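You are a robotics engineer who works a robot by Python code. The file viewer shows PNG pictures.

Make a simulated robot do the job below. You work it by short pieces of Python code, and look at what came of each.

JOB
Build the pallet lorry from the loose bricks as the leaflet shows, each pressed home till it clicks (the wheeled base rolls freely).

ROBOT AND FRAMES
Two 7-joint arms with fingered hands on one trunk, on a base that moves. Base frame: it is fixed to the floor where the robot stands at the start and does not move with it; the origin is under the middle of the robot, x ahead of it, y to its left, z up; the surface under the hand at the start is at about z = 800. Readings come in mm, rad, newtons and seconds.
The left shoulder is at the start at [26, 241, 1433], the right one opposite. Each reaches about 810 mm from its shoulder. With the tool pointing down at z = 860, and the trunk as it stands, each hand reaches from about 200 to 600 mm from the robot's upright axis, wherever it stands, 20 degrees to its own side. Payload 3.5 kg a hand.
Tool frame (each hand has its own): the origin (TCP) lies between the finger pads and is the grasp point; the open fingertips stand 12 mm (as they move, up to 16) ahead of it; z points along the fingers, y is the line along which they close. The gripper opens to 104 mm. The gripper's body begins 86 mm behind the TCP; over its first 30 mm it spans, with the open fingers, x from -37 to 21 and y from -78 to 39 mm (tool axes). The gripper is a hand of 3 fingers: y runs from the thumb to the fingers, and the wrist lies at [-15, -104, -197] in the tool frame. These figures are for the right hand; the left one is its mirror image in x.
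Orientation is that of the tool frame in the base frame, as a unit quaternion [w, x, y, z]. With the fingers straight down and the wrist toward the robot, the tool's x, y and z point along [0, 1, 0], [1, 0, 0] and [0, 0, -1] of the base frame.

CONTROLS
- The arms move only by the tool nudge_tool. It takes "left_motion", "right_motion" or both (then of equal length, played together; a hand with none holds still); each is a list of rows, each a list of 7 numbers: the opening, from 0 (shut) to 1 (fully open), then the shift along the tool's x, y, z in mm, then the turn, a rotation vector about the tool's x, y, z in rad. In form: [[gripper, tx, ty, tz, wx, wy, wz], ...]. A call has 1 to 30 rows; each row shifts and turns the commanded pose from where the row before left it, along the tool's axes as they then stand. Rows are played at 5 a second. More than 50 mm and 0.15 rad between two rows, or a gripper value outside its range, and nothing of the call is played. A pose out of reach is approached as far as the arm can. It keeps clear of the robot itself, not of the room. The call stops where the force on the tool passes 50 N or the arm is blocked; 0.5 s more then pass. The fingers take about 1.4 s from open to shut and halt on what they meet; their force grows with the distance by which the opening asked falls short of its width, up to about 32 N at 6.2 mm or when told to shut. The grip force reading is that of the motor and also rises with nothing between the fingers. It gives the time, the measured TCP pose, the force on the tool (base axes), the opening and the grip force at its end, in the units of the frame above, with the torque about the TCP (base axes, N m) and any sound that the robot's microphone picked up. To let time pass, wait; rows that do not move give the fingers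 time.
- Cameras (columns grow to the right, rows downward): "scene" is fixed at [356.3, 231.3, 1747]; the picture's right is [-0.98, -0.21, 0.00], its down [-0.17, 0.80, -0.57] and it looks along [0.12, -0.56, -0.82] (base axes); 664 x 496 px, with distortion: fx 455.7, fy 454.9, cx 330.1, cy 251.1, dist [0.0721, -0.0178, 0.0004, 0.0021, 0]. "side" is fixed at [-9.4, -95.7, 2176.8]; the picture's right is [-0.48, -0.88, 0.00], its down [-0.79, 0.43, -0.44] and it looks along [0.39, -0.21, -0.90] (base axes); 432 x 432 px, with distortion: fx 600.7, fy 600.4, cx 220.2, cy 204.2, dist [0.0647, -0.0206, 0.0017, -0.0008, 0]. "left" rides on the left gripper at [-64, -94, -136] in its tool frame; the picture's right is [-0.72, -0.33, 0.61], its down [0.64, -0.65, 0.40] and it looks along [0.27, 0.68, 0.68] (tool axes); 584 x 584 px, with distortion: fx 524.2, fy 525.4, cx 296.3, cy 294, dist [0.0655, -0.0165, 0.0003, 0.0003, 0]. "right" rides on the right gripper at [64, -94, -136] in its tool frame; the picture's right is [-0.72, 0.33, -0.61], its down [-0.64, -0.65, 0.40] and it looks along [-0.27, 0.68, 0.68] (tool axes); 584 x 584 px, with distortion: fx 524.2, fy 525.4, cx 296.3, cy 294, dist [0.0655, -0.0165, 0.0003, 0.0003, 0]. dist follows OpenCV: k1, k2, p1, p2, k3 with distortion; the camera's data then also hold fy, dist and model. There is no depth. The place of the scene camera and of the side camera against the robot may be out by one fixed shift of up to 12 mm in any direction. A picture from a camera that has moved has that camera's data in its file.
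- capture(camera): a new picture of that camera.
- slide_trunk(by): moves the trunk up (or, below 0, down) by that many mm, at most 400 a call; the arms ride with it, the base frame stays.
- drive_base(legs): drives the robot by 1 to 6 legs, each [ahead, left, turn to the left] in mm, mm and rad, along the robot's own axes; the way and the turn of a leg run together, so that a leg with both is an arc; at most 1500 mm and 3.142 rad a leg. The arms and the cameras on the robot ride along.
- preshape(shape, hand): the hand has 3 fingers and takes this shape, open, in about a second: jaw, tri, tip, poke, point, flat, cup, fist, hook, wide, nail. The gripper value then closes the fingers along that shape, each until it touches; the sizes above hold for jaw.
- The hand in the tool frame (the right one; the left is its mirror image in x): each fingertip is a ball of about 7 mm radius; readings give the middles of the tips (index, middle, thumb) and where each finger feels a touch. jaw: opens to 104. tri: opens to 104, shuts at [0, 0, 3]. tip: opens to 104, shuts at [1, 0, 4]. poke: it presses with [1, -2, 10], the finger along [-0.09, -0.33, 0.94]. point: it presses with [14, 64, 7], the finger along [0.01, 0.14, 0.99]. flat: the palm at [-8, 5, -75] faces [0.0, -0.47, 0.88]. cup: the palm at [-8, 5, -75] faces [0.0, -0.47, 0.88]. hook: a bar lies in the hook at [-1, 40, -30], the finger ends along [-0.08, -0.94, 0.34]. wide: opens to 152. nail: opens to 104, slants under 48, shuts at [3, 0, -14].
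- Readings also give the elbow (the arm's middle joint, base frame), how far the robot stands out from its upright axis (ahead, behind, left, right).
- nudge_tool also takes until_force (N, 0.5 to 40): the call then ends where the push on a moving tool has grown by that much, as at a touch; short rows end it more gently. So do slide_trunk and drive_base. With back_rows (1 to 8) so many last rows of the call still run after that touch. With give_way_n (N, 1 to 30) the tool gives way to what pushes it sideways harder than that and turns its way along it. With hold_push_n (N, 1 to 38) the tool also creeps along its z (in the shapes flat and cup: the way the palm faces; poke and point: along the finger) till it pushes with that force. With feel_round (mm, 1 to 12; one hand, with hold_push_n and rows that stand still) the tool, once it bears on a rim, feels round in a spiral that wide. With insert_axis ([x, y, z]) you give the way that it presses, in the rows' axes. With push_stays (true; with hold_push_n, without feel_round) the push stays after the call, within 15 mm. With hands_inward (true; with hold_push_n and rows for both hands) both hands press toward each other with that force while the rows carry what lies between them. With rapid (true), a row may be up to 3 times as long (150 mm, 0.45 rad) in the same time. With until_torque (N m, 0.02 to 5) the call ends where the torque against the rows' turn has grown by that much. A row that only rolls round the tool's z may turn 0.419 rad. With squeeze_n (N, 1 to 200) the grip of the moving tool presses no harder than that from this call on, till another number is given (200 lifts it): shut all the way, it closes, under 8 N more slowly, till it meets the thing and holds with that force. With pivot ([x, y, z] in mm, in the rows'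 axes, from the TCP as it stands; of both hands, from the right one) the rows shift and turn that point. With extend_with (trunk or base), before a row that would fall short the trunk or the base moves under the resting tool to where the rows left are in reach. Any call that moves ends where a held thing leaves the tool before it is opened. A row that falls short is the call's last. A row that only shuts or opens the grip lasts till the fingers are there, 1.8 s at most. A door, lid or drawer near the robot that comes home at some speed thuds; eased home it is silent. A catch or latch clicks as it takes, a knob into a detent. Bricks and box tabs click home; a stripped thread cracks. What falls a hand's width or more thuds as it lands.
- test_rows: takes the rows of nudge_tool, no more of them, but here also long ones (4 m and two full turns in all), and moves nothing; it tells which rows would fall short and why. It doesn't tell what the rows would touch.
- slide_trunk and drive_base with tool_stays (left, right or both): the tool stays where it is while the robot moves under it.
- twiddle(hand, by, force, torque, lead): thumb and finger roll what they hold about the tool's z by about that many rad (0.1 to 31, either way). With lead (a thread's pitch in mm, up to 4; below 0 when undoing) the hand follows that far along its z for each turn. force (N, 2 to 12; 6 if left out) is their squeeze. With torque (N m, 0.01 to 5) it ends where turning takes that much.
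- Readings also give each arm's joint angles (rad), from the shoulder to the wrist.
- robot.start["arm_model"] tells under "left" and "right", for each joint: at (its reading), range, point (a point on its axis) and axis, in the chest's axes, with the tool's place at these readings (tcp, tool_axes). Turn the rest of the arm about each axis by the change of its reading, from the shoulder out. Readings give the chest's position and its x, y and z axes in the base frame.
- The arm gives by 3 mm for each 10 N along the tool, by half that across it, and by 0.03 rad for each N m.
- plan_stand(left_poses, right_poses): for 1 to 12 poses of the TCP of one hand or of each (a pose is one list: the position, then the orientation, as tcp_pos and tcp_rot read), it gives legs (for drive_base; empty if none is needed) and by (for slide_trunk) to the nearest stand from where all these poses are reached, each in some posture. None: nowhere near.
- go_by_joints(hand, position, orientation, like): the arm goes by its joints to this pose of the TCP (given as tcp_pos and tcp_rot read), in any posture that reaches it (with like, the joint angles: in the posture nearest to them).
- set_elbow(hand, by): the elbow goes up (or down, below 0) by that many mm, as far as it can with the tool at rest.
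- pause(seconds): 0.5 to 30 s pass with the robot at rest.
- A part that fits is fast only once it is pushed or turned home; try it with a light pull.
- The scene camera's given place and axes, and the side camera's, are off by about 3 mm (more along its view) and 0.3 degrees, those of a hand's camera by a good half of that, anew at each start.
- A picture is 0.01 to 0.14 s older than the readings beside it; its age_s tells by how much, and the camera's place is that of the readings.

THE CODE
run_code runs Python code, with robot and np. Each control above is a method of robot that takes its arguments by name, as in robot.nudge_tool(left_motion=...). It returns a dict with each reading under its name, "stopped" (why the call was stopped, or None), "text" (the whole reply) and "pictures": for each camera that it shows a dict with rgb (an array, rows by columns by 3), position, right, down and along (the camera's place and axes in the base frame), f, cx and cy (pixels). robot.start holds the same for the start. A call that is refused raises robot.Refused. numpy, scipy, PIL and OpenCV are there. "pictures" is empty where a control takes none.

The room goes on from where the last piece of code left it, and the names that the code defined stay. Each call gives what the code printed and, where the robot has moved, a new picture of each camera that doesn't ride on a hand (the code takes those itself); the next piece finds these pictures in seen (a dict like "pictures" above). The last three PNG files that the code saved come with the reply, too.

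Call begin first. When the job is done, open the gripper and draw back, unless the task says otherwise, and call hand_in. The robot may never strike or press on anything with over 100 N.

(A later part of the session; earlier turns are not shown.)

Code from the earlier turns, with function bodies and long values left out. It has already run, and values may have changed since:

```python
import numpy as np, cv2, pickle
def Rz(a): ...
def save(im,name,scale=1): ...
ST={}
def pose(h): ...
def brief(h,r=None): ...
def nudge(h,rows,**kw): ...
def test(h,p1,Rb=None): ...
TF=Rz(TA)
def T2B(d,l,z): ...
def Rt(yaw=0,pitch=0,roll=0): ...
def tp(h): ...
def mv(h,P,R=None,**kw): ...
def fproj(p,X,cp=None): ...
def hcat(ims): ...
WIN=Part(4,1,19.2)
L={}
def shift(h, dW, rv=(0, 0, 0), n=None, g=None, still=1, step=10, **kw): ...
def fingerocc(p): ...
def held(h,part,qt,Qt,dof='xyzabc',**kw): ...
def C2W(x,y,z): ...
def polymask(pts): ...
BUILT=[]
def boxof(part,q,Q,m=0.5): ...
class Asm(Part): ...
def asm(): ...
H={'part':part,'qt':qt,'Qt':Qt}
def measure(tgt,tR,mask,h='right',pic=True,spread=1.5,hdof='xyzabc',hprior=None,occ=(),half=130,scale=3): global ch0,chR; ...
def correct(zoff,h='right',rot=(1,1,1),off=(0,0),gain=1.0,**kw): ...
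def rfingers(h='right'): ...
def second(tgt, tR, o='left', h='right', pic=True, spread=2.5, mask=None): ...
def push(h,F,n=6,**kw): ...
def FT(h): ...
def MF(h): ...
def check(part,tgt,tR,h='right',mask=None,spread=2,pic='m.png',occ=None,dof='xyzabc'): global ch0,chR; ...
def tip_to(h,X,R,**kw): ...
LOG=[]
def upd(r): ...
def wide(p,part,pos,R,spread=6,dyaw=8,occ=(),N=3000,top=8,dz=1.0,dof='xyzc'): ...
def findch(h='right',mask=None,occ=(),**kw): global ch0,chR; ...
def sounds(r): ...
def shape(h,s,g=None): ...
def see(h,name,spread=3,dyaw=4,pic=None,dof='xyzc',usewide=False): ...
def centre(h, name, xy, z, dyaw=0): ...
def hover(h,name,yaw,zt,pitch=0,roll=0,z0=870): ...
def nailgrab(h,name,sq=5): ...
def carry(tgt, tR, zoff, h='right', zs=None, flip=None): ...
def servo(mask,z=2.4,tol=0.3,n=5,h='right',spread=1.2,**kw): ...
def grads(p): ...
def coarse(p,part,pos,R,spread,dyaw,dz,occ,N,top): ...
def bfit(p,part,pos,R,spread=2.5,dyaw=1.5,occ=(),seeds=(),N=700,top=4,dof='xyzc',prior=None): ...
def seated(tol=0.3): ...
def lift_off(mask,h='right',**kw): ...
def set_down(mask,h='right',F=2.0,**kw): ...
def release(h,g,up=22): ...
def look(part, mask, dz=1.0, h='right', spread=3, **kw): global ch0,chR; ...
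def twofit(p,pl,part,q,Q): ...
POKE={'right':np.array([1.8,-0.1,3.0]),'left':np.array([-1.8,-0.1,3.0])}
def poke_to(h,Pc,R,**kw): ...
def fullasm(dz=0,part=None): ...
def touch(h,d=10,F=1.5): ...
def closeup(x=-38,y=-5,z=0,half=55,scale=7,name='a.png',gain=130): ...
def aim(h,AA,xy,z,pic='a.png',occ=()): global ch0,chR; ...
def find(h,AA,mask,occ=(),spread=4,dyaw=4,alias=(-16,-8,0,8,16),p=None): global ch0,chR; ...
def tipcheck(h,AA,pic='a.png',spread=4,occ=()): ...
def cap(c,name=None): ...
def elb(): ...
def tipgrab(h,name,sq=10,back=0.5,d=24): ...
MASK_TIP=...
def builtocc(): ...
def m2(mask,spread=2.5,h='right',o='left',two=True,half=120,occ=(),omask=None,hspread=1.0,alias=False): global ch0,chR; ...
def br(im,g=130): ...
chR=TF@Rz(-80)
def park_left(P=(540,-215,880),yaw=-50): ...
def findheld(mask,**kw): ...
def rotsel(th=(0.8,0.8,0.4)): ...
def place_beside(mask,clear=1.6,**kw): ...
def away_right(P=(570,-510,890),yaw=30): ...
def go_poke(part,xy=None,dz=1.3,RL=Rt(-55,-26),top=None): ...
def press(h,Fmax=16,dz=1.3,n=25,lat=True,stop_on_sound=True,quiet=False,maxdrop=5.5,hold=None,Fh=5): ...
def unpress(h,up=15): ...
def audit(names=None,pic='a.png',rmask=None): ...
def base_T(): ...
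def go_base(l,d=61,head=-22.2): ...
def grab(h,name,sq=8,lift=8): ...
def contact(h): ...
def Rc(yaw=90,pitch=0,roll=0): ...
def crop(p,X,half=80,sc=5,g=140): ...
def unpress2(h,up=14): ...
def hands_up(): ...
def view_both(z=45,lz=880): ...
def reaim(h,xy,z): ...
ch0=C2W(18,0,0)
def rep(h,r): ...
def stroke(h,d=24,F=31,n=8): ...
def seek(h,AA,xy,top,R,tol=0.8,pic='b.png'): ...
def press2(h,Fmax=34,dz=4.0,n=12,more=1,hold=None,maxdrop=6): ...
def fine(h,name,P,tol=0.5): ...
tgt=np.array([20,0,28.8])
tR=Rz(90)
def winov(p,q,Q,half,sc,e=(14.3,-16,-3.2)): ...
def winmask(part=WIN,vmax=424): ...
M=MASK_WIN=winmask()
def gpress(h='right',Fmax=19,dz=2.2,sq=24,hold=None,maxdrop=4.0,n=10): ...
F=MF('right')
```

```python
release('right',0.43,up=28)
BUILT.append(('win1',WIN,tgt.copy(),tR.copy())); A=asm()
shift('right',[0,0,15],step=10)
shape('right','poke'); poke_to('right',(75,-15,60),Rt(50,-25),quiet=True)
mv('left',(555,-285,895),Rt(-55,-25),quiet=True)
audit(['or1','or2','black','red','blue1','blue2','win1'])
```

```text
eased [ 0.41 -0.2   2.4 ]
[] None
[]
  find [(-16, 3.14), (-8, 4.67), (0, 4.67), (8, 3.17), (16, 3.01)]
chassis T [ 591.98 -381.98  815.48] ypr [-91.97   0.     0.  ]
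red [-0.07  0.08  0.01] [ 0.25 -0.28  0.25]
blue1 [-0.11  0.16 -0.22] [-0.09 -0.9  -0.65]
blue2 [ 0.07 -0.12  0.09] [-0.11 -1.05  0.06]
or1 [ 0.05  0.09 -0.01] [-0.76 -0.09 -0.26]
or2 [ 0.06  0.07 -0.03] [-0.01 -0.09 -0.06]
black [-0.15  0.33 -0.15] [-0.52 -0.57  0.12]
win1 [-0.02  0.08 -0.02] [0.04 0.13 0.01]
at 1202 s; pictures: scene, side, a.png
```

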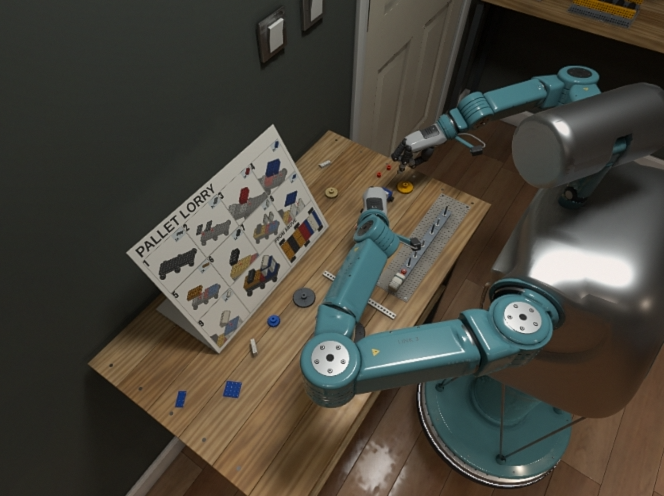

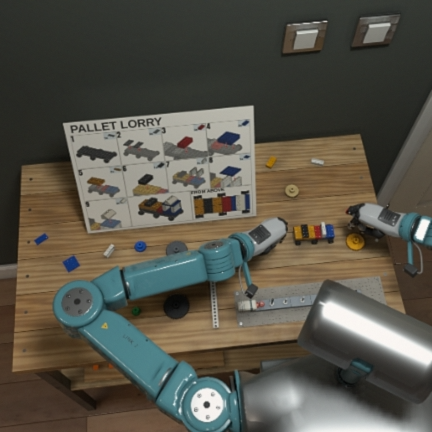

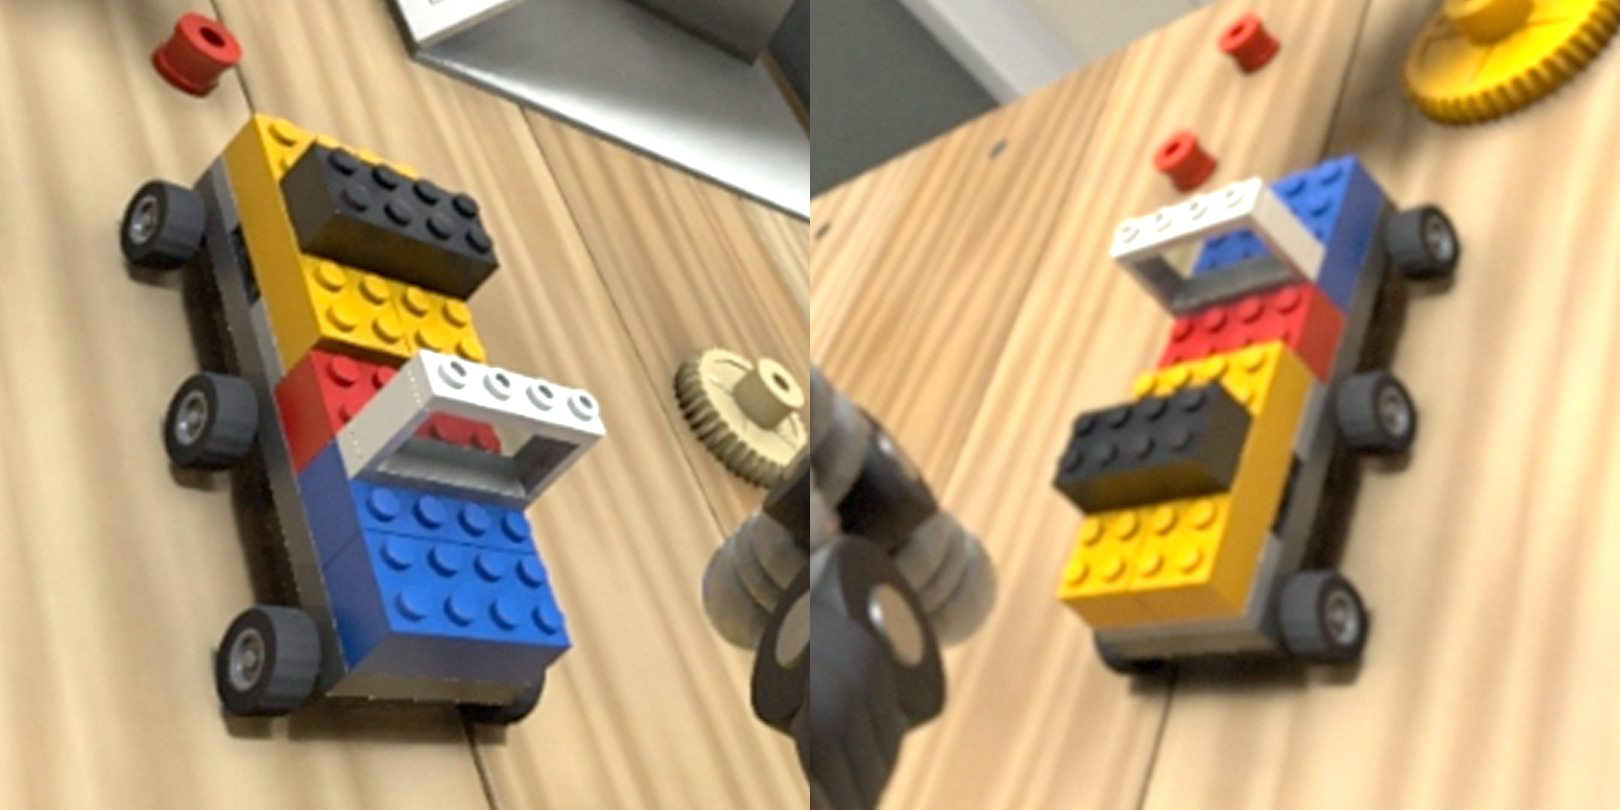

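```python
hands_up(); go_base(240); shape('right','tip',0.43)
mv('left',(520,480,980),Rt(-20,0),quiet=True)
print(test('right',T2B(602,117,817),Rt(-35)))
mv('right',(560,110,910),Rt(0,0),quiet=True); elb()
p=cap('right'); L['w1']=(WIN,T2B(602,117,819),TF@Rz(-35))
see('right','w1',spread=7,dyaw=12,usewide=True,pic='a.png'); save(br(p['rgb']),'b.png',1.3)
```

```text
base (array([ 59.36, 235.38]), np.float64(-22.288058230589023)) None [] hands [502.59 414.1  963.2 ] [506.11  74.12 963.9 ]
every row is in reach
right fingertips at the last pose, as now bent (base frame): [[618.0, -143.0, 812.0], [592.0, -120.0, 863.0], [586.0, -94.0, 813.0]]
elbows [ 281.31  759.17 1108.7 ] [ 415.78 -178.   1060.  ]
  wide [5.37 5.37 5.37 5.37 5.37 5.37 5.37 5.37]
w1 [602.37 116.23 819.38] yaw -38.3 tool yaw -0.2 in tool [ 5.37 42.33 90.62] tips [-0.6 29.6  4.5] [  0.  -29.6   2.5] score 5.37
at 1216 s; pictures: scene, side, a.png, b.png
```

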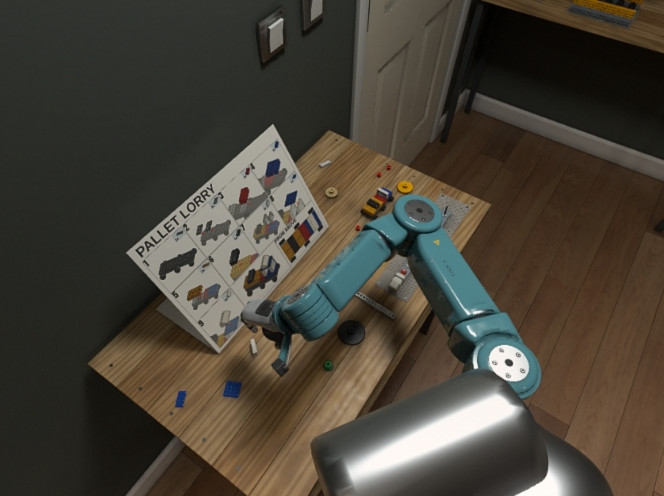

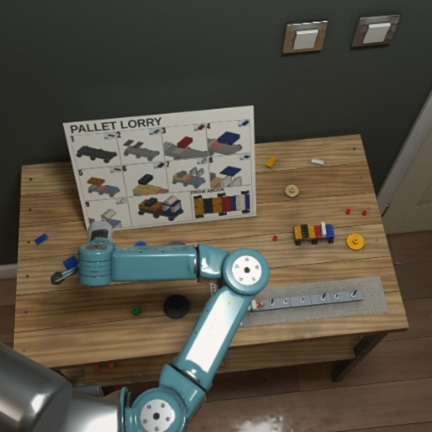

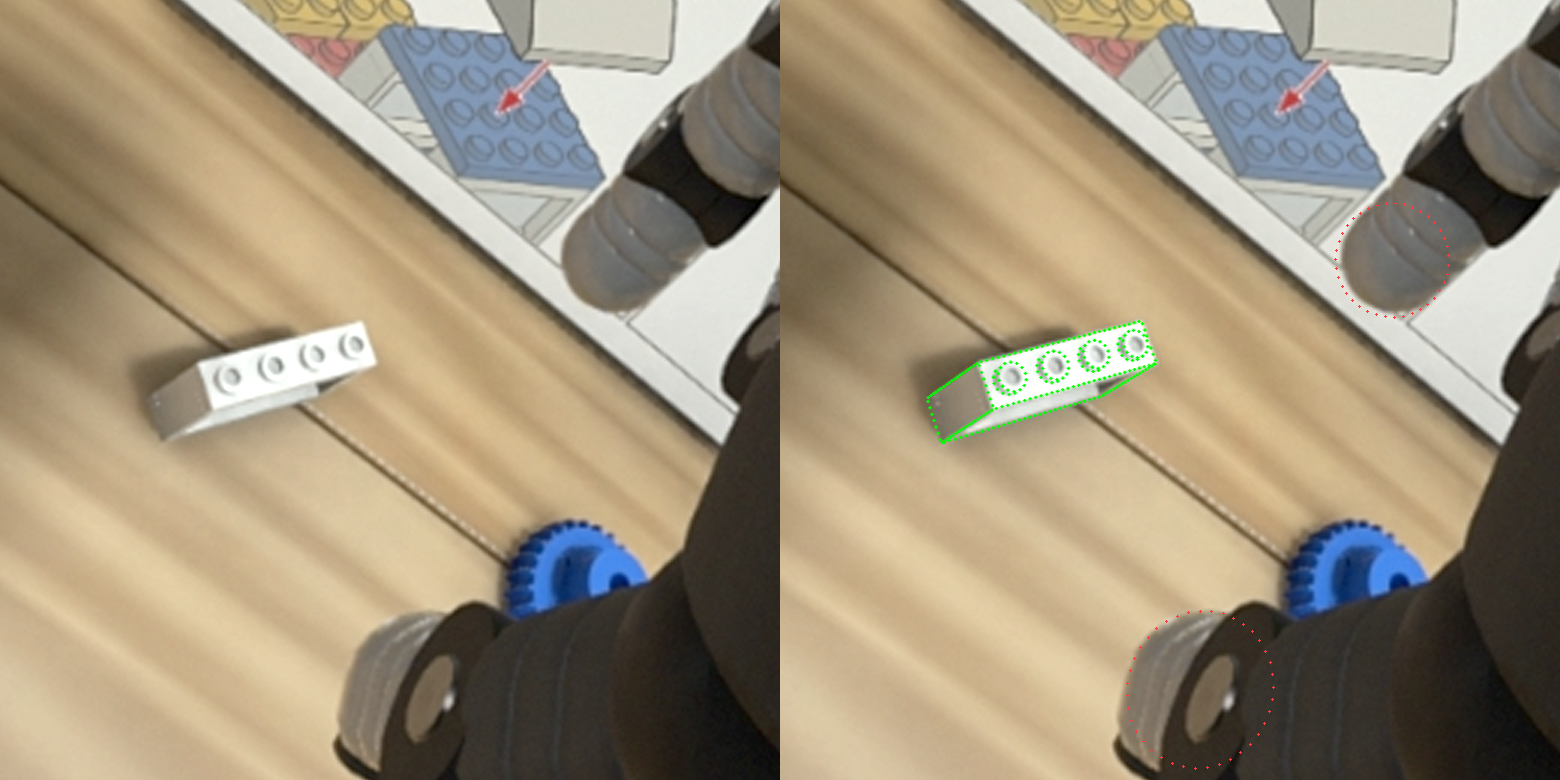

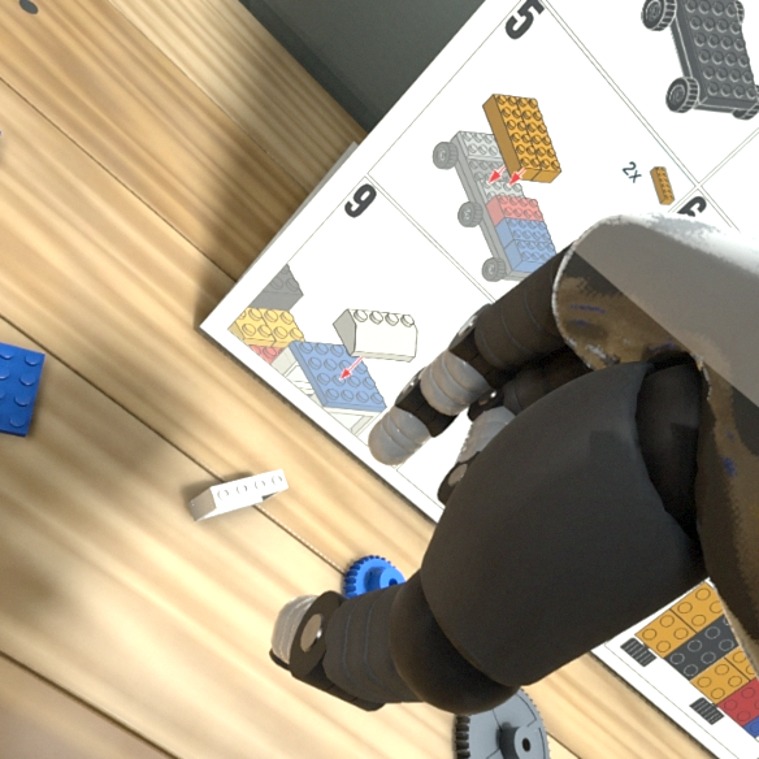

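```python
hover('right','w1',-38.3,858,z0=885); elb(); see('right','w1',spread=2)
centre('right','w1',(0.3,-0.3),18); see('right','w1',spread=2)
fine('right','w1',(0.2,-0.3,-1.8))
grab('right','w1',sq=10,lift=25)
```

```text
right t 1218.7 pos [ 601.9 -120.5  858.1] F [0.0, -0.5, 0.4] T [0.0, -0.02, -0.01] w 43.1 gf 0.0 stop None
   err [ 0.27 -0.52  0.1 ] [-0.08 -0.14  0.16]
elbows [ 283.37  756.77 1102.8 ] [ 459.45 -100.55 1101.9 ]
w1 [602.74 115.8  819.39] yaw -38.4 tool yaw -38.1 in tool [-0.15 -0.12 38.71] tips [-0.6 29.6  4.5] [  0.  -29.6   2.5] score 4.99
w1 [602.29 115.72 818.64] yaw -38.3 tool yaw -38.1 in tool [-0.1   0.16 18.36] tips [-0.6 29.6  4.5] [  0.  -29.6   2.5] score 4.34
w1 [602.81 115.4  818.23] yaw -38.2 tool yaw -38.6 in tool [ 0.52  0.55 -1.83] tips [-0.6 29.6  4.5] [  0.  -29.6   2.5] score 3.64
right t 1222.7 pos [ 601.  -120.7  816.5] F [-0.4, -0.6, -0.4] T [0.01, 0.0, 0.0] w 28.1 gf 9.7 stop None
[[-0.1, 15.4, 4.7], None, [-0.5, -17.7, 3.5]] [[0.4, 19.9, 3.8], [-9.1, -3.9, -54.0], [-0.3, -22.1, 3.2]] []
held in tool [-1.58  3.06  1.72] world ypr [-36.89  -3.72  -2.68] tool ypr [-38.62  -0.11  -0.03]
right t 1224.2 pos [ 601.9 -121.6  842.2] F [0.8, 0.0, 0.0] T [0.01, 0.01, 0.0] w 27.9 gf 10.2 stop None
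[[-0.3, 15.1, 3.8], None, [-0.4, -17.6, 2.7]] []
held in tool [-2.15  4.18  3.23] world ypr [-35.98  -4.16  -2.72] tool ypr [-38.62  -0.11  -0.03]
at 1224 s; pictures: scene, side, a.png, b.png
```

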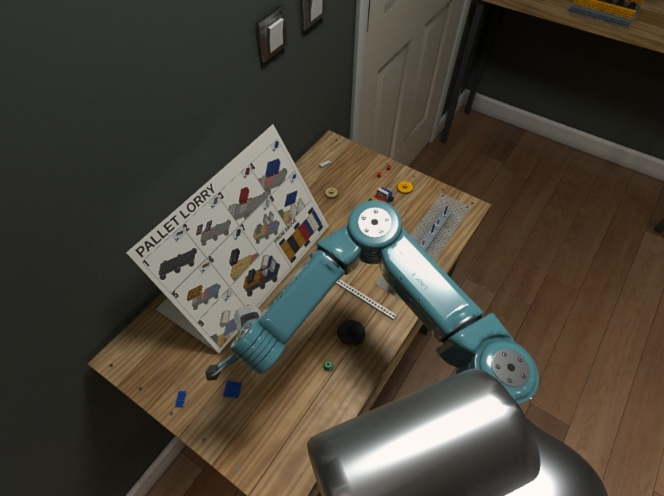

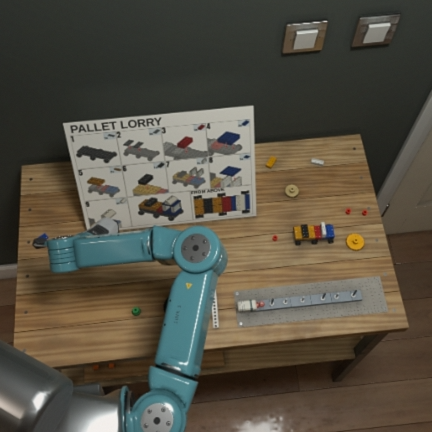

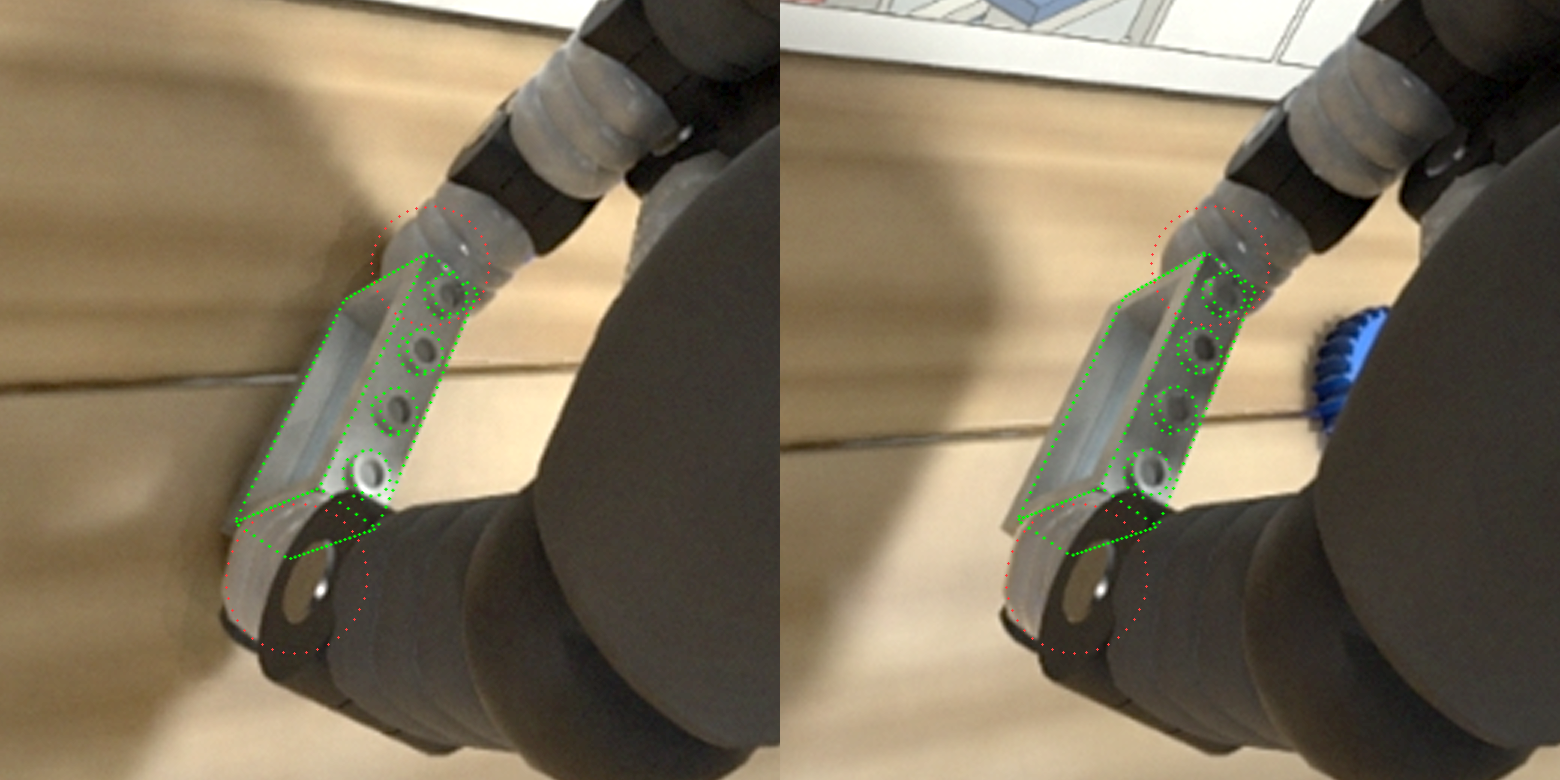

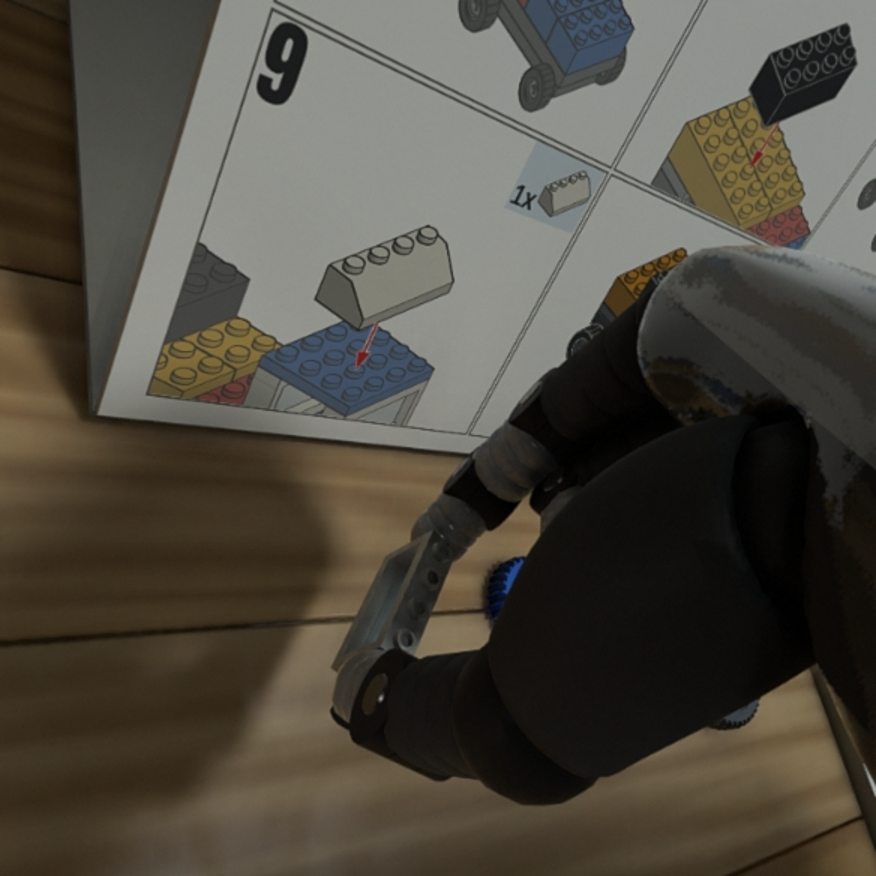

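```python
t,R=pose('right'); H['qt']=np.array([0.2,-0.8,-2.2]); H['Qt']=R.T@TF@Rz(-38.3)
mv('right',(590,110,900),None,step=15,quiet=True); mv('right',(520,70,910),Rt(10),step=25,astep=0.1,quiet=True)
mv('left',(520,440,980),Rt(-40,0),quiet=True)
go_base(-335); brief('right'); elb(); print(ST['right_touch'])
tgt=np.array([44,0,28.8]); tR=Rz(90); M=MASK_WIN
carry(tgt,tR,9,zs=890); elb()
mv('left',(540,-280,895),Rt(-48,-8),quiet=True); H.pop('lrel',None)
findheld(M); m2(M,hspread=1.0)
```

```text
base (array([  60.88, -329.96]), np.float64(-22.058875112536693)) None [] hands [ 521.78 -130.74  981.3 ] [ 522.5  -501.45  909.8 ]
right t 1233.0 pos [ 294.3 -661.7  909.8] F [-0.1, 0.3, -0.5] T [0.01, 0.01, 0.01] w 27.9 gf 9.9 stop None
elbows [ 310.65  175.16 1107.1 ] [ 359.3  -809.77 1114.8 ]
[[0.0, 14.7, 3.4], None, [-0.3, -17.0, 2.5]]
hand ypr [-2.28 -0.11 -0.03]
right t 1236.3 pos [ 384.5 -618.6  851.7] F [0.1, 0.7, 0.6] T [0.01, 0.01, 0.0] w 27.9 gf 9.8 stop None
elbows [ 310.59  177.41 1107.3 ] [ 441.46 -709.92 1096.5 ]
  find [(-16, 3.37), (-8, 2.94), (0, 4.41), (8, 3.0), (16, 2.96)]
chassis T [ 592.   -383.34  817.  ] ypr [-92.01   0.     0.  ]
ERR [-0.15 -0.06  7.5 ] rot [-0.44  0.54  0.34] | in tool [ 0.15  0.73 -1.7 ] | chassis [ 592.   -383.33  817.  ] -92.02 sc 4.4 4.3
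ERR2 [-0.57 -0.7   8.44] rot [-0.76  0.4   0.21] off [ 0.56 -0.29  1.31] sc 4.2 3.9
at 1238 s; pictures: scene, side, m.png
```

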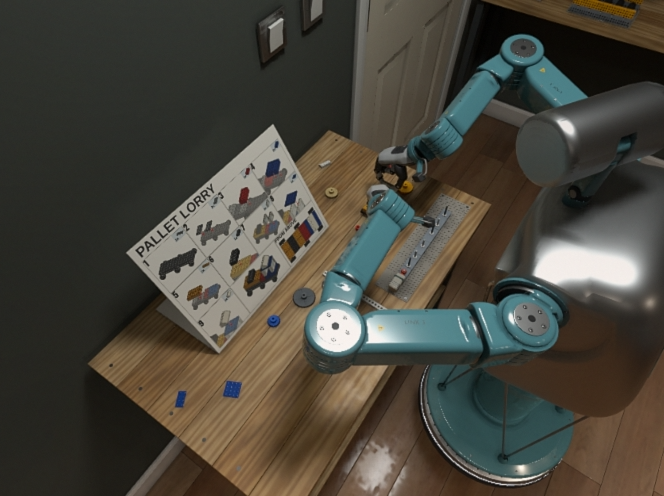

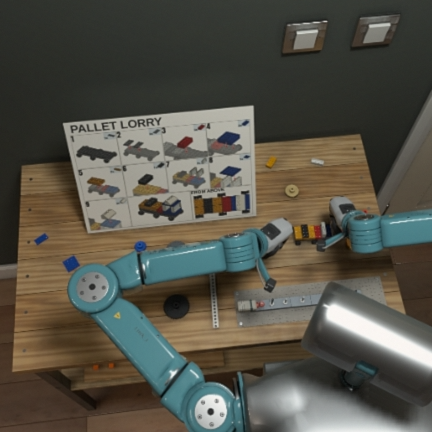

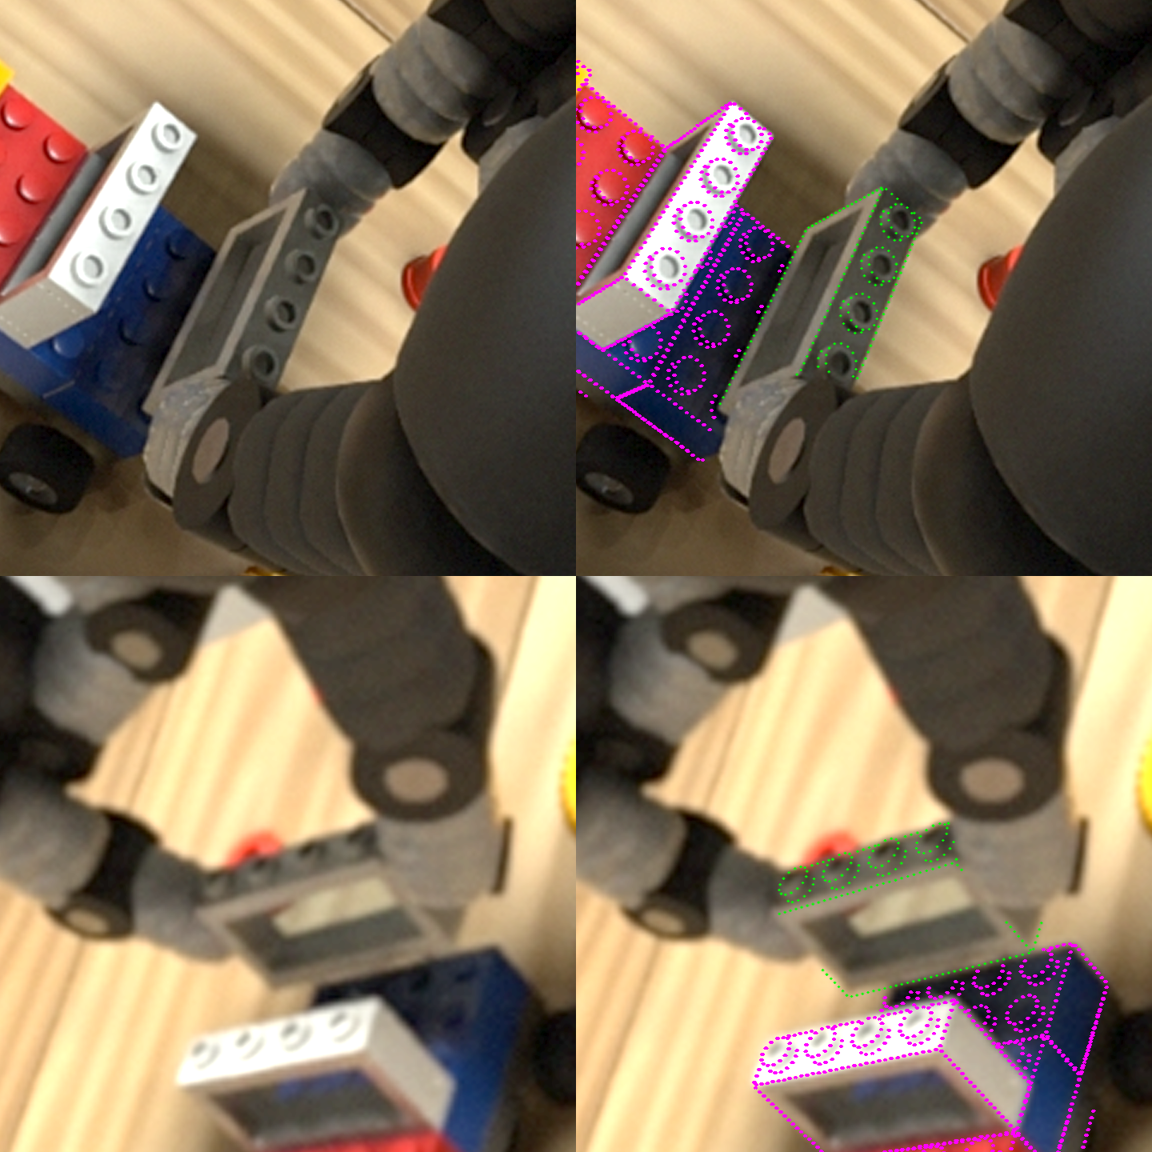

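```python
OFF=(-0.15,-0.25)
correct(4.5,off=OFF,rot=rotsel((0.6,0.8,0.4))); m2(M,hspread=0.7)
for i in range(3):
    rot=rotsel((0.7,0.8,0.5)); correct(3.0,off=OFF,gain=0.7,rot=rot); m2(M,hspread=0.7)
    if np.abs(H['e'][:2]-OFF).max()<0.45: break
H['rv'][:]=0; H['e'][:2]=(H['e'][:2]-OFF)*0.6; H['e'][2]-=0.4
set_down(M,F=1.8,hspread=0.7); print(MF('right'))
```

```text
ERR [0.07 0.07 3.79] rot [0.19 0.3  0.31] | in tool [ 0.16  0.74 -1.72] | chassis [ 592.08 -383.02  816.04] -92.06 sc 4.3 4.3
ERR2 [-0.87 -1.44  5.88] rot [-0.16 -0.03  0.08] off [ 0.79 -0.49  2.55] sc 4.3 3.9
ERR [1.22 1.36 0.84] rot [0.46 0.3  0.32] | in tool [ 0.07  0.87 -1.53] | chassis [ 591.48 -382.99  817.5 ] -92.04 sc 4.2 4.5
ERR2 [ 0.3  -0.11  2.87] rot [0.06 0.   0.11] off [ 1.27 -0.59  1.3 ] sc 4.1 3.8
ERR [1.   2.39 0.58] rot [0.53 0.36 0.39] | in tool [-0.05  1.01 -1.28] | chassis [ 592.79 -382.62  817.21] -92.03 sc 4.1 4.4
ERR2 [-0.11  0.64  3.03] rot [ 0.13 -0.03  0.17] off [-0.07 -0.56  1.39] sc 4.2 3.7
ERR [0.52 0.72 0.72] rot [0.57 0.29 0.36] | in tool [ 0.07  0.87 -1.52] | chassis [ 591.52 -383.85  817.41] -92.04 sc 4.1 4.4
ERR2 [-0.51 -0.94  3.02] rot [ 0.14 -0.06  0.16] off [1.55 0.24 1.33] sc 4.1 3.6
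down [-0.55 -0.07  1.87] []
ERR [ 0.32  1.02 -0.17] rot [ 0.3  -0.02  0.39] | in tool [ 0.16  0.71 -2.05] | chassis [ 591.46 -384.42  818.13] -92.05 sc 4.1 4.5
ERR2 [-0.74 -0.69  2.17] rot [-0.16 -0.38  0.16] off [ 1.52 -0.09  0.53] sc 4.2 3.6
[-0.55 -0.07  1.87]
at 1242 s; pictures: scene, side, m.png
```

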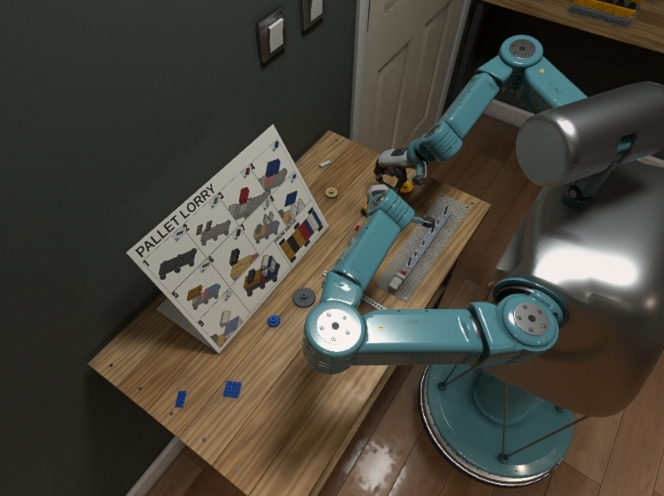

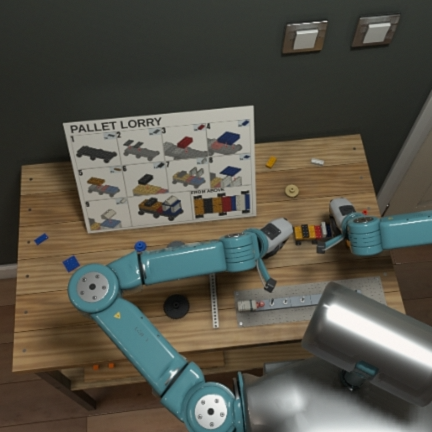

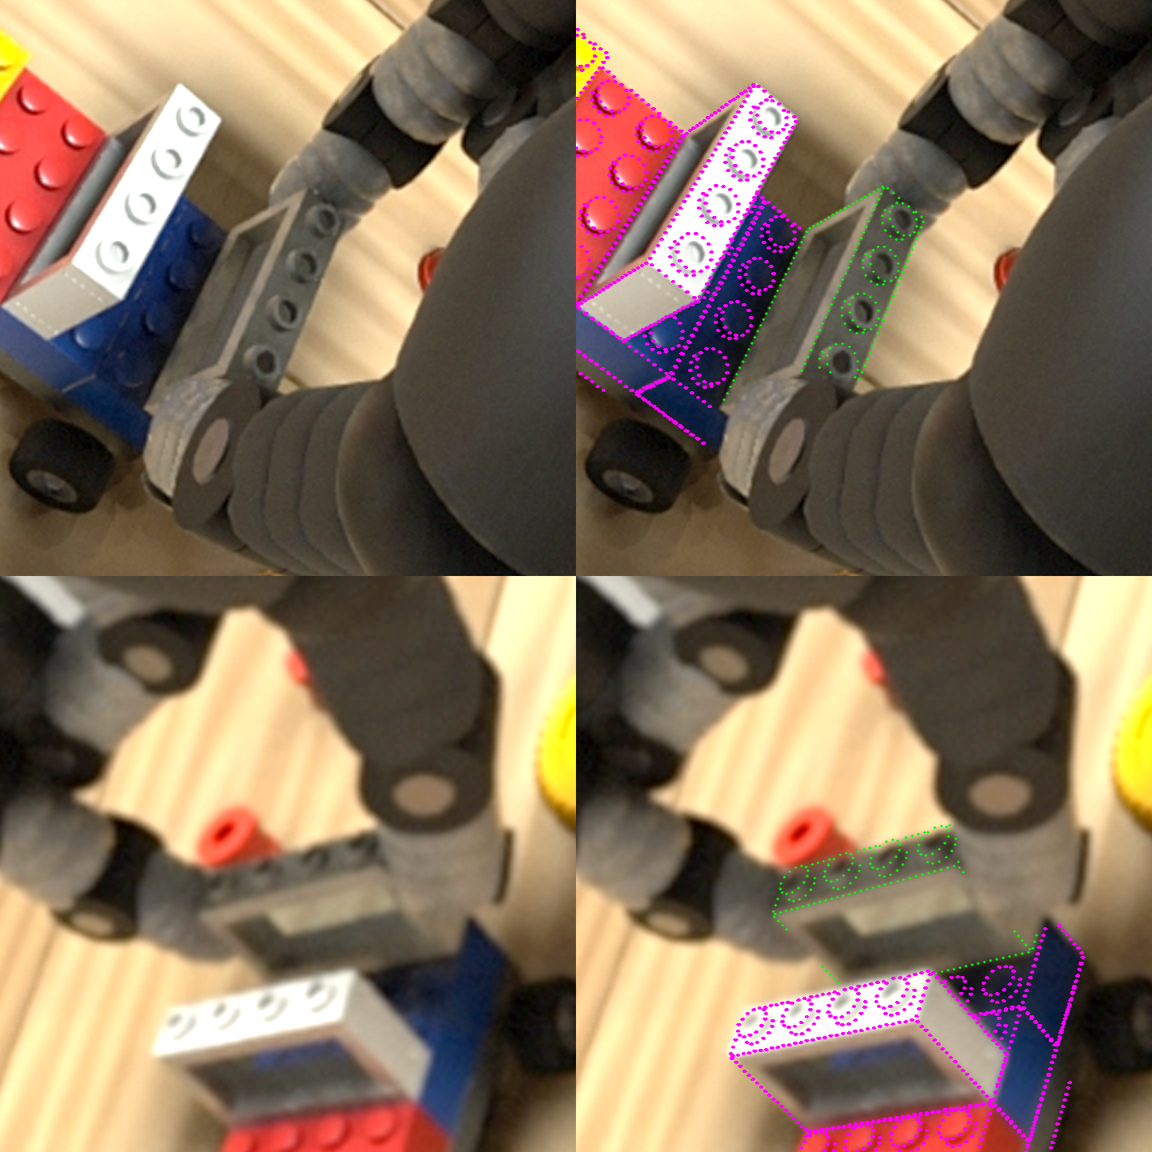

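```python
c_keep,R_keep=ch0.copy(),chR.copy()
RL=Rc(20,-33,-6); print(test('left',C2W(-26,0,30)-RL@POKE['left'],RL)[:80])
seek('left',fullasm(1.3,WIN),(-25,-0.5),22.4,RL,tol=1.2)
for i in range(3):
    F=MF('left')
    if F[2]>3.0: break
    shift('left',[0,0,-min(2.2,(4-F[2])/1.5)],n=3,still=3); print(MF('left'),MF('right'),ST['left_fingertips'][0])
m2(M,two=False,hspread=0.7)
```

```text
every row is in reach
left fingertips at the last pose, as now bent (base frame)
elbows [424.12  75.22 984.8 ] [ 444.63 -711.87 1095.  ]
  find [(-16, 2.55), (-8, 2.76), (0, 3.91), (8, 2.96), (16, 2.59)]
chassis T [ 591.97 -383.66  817.54] ypr [-92.12   0.     0.  ]
left tip in chassis [-25.21  -1.53  40.75] reading [-27.18  -3.95  40.28]
touch left [ 593.49 -354.1   848.4 ] [[-2.2, -4.2, 8.0], None, None] [] stopped
left tip [-28.26  -1.12  28.86] contact [-27.94  -2.14  23.22]
nominal tip [-27.53  -1.04  29.59]
[ 0.57 -0.25  2.66] [0.08 0.11 0.38] [-1.6, -1.1, 3.2]
[-0.23  0.07  3.77] [0.81 0.19 0.2 ] [-1.6, 1.4, 3.2]
ERR [ 1.05  1.65 -0.79] rot [0.66 0.32 0.45] | in tool [-0.05  1.05 -1.4 ] | chassis [ 591.28 -383.99  818.21] -92.11 sc 3.8 3.9
at 1252 s; pictures: scene, side, b.png, m.png
```

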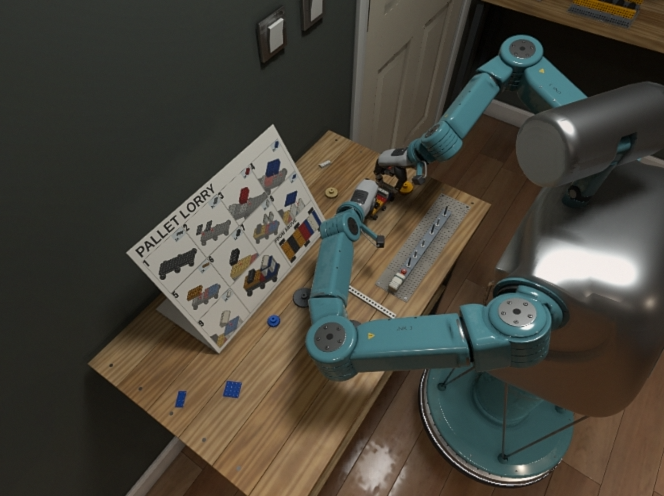

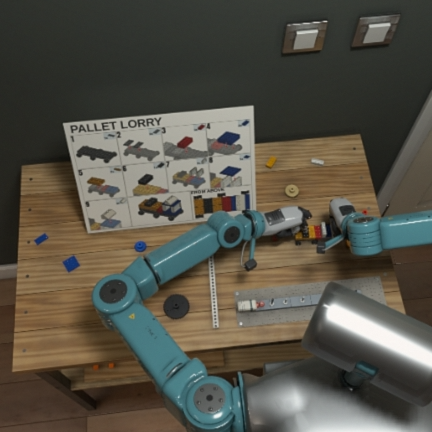

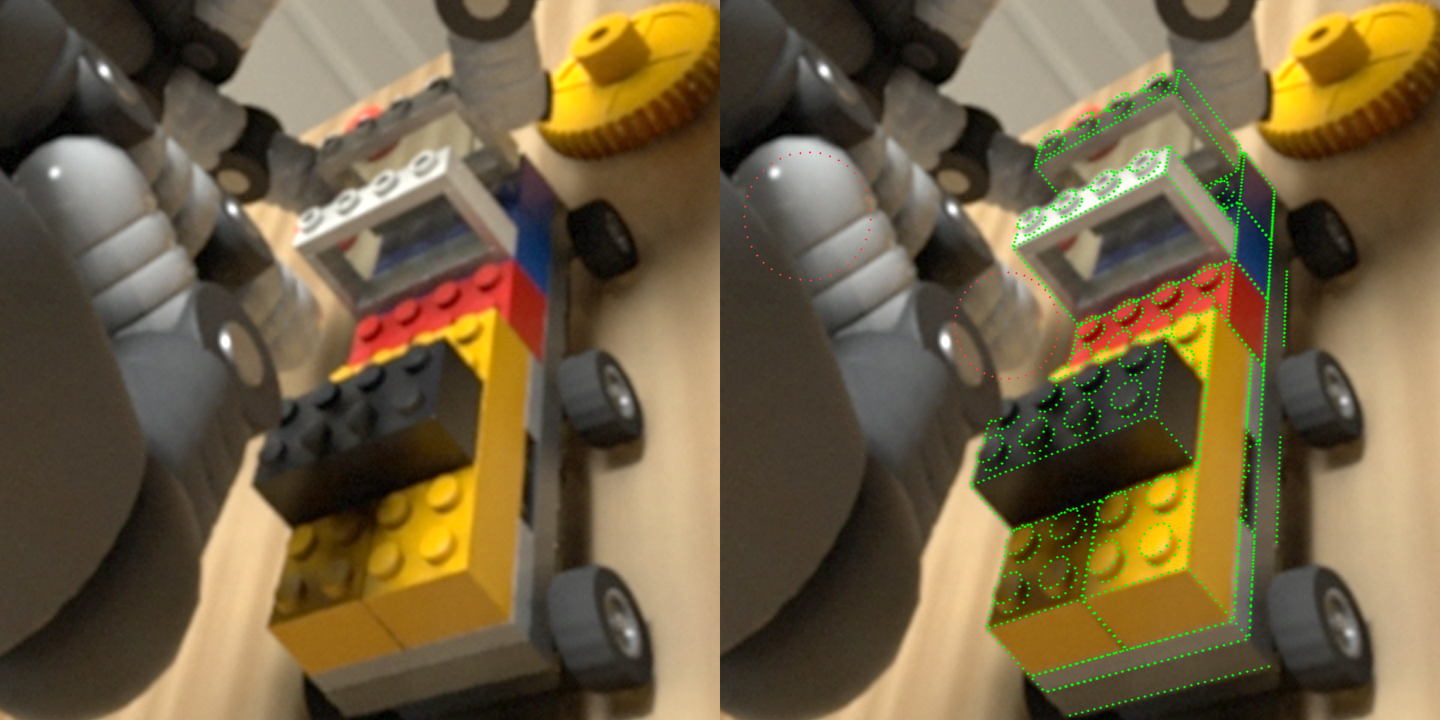

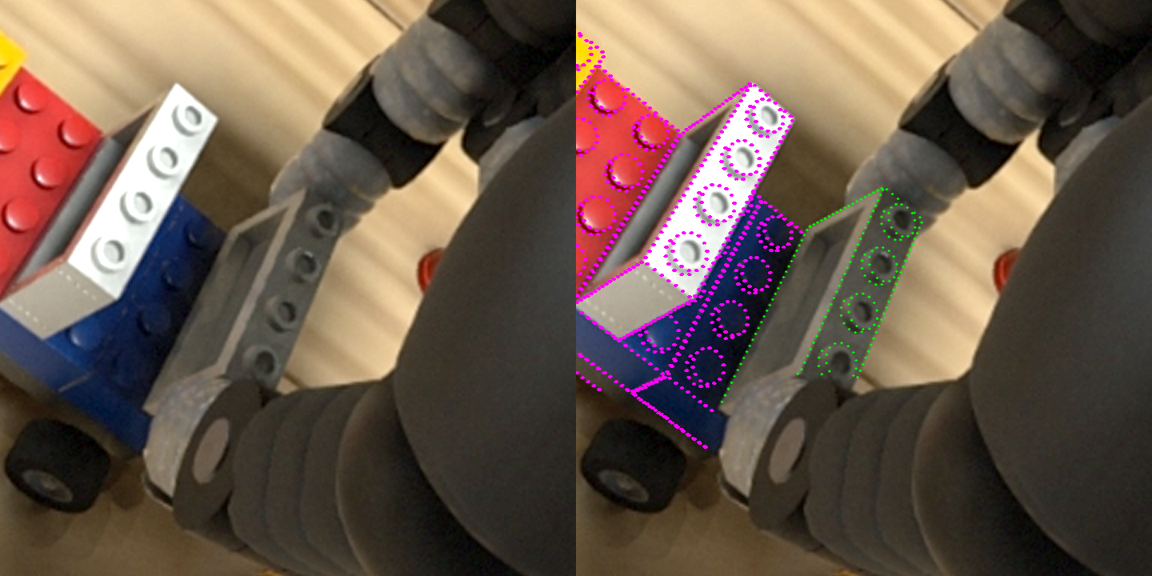

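```python
def gpress(h='right',Fmax=19,dz=2.0,sq=24,hold=None,maxdrop=4.5,n=12,ff=0.15):
    r=nudge(h,[[0,0,0,0,0,0,0]]*3,squeeze_n=sq); heard=sounds(r); z0=tp(h)[2]; F=MF(h); print('start',F,ST[h+'_grip_force'],ST[h+'_touch'],heard)
    for i in range(n):
        if hold and MF(hold)[2]<3:
            r=shift(hold,[0,0,-min(1.5,(4.2-MF(hold)[2])/1.5)],n=2,still=3); heard+=sounds(r); F=MF(h)
            if heard: break
        Fc=chR.T@TF@F
        step=min(dz,max(1.0,(Fmax+1-F[2])/1.6))
        d=chR@np.array([ff*step*1.5+(np.clip(Fc[0]/1.5,-1,1) if abs(Fc[0])>0.6 else 0),np.clip(Fc[1]/6,-.6,.6) if abs(Fc[1])>1.2 else 0,-step])
        r=shift(h,d,n=2,still=3); F=MF(h); s=sounds(r); heard+=s
        print(' t',ST['t'],'F',chR.T@TF@F,'tcp',chR.T@(pose(h)[0]-ch0),'tips',ST[h+'_fingertips'][0],ST[h+'_fingertips'][2],s,r['stopped'] or '',chR.T@TF@MF(hold) if hold else '')
        if s or r['stopped'] or F[2]>Fmax: break
        if tp(h)[2]<z0-maxdrop: print('SLIP'); break
    return heard
hd=gpress(hold='left'); print(hd)
pl=cap('left'); pr=cap('right'); save(hcat([crop(pr,C2W(35,0,20),130,3),crop(pl,C2W(35,0,20),65,6)]),'a.png')
F=MF('right'); shift('right',[0,0,max(F[2]-1,0)/1.6],step=3,still=3); print(MF('right'),MF('left'),sounds({'text':LOG[-1]}))
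```

```text
start [0.3  0.13 0.32] 24.0 [[0.0, 14.8, 3.6], None, [1.3, -17.1, 3.6]] []
 t 1254.0 F [ 0.14 -0.85  2.97] tcp [45.45  0.6  27.9 ] tips [-0.7, 19.2, 3.1] [0.9, -21.7, 3.5] []  [-0.18  0.35  4.01]
 t 1255.1 F [ 0.08 -1.02  5.55] tcp [45.45  1.81 25.9 ] tips [-0.5, 18.9, 4.5] [0.3, -20.6, 3.5] []  [-0.04  0.82  4.03]
 t 1256.2 F [-0.02 -1.81  9.04] tcp [46.53  0.87 25.  ] tips [0.9, 19.4, 2.6] [0.2, -21.1, 2.3] []  [-0.14  0.82  3.84]
 t 1257.4 F [ 0.63  0.3  10.12] tcp [45.32  1.86 24.6 ] tips [0.9, 19.4, 2.6] [0.2, -21.1, 2.3] []  [-0.37  1.11  4.22]
 t 1258.7 F [-1.32 -0.72 12.72] tcp [45.5   1.94 24.1 ] tips [0.9, 19.4, 2.6] [0.2, -21.1, 2.3] []  [1.17 1.18 4.39]
 t 1260.1 F [-0.88 -0.44 14.74] tcp [45.52  1.18 23.6 ] tips [0.9, 19.4, 2.6] [0.2, -21.1, 2.3] []  [0.83 1.15 5.5 ]
SLIP
[]
[1.8  2.03 1.63] [ 0.42 -1.96  5.81] []
at 1262 s; pictures: scene, side, a.png
```

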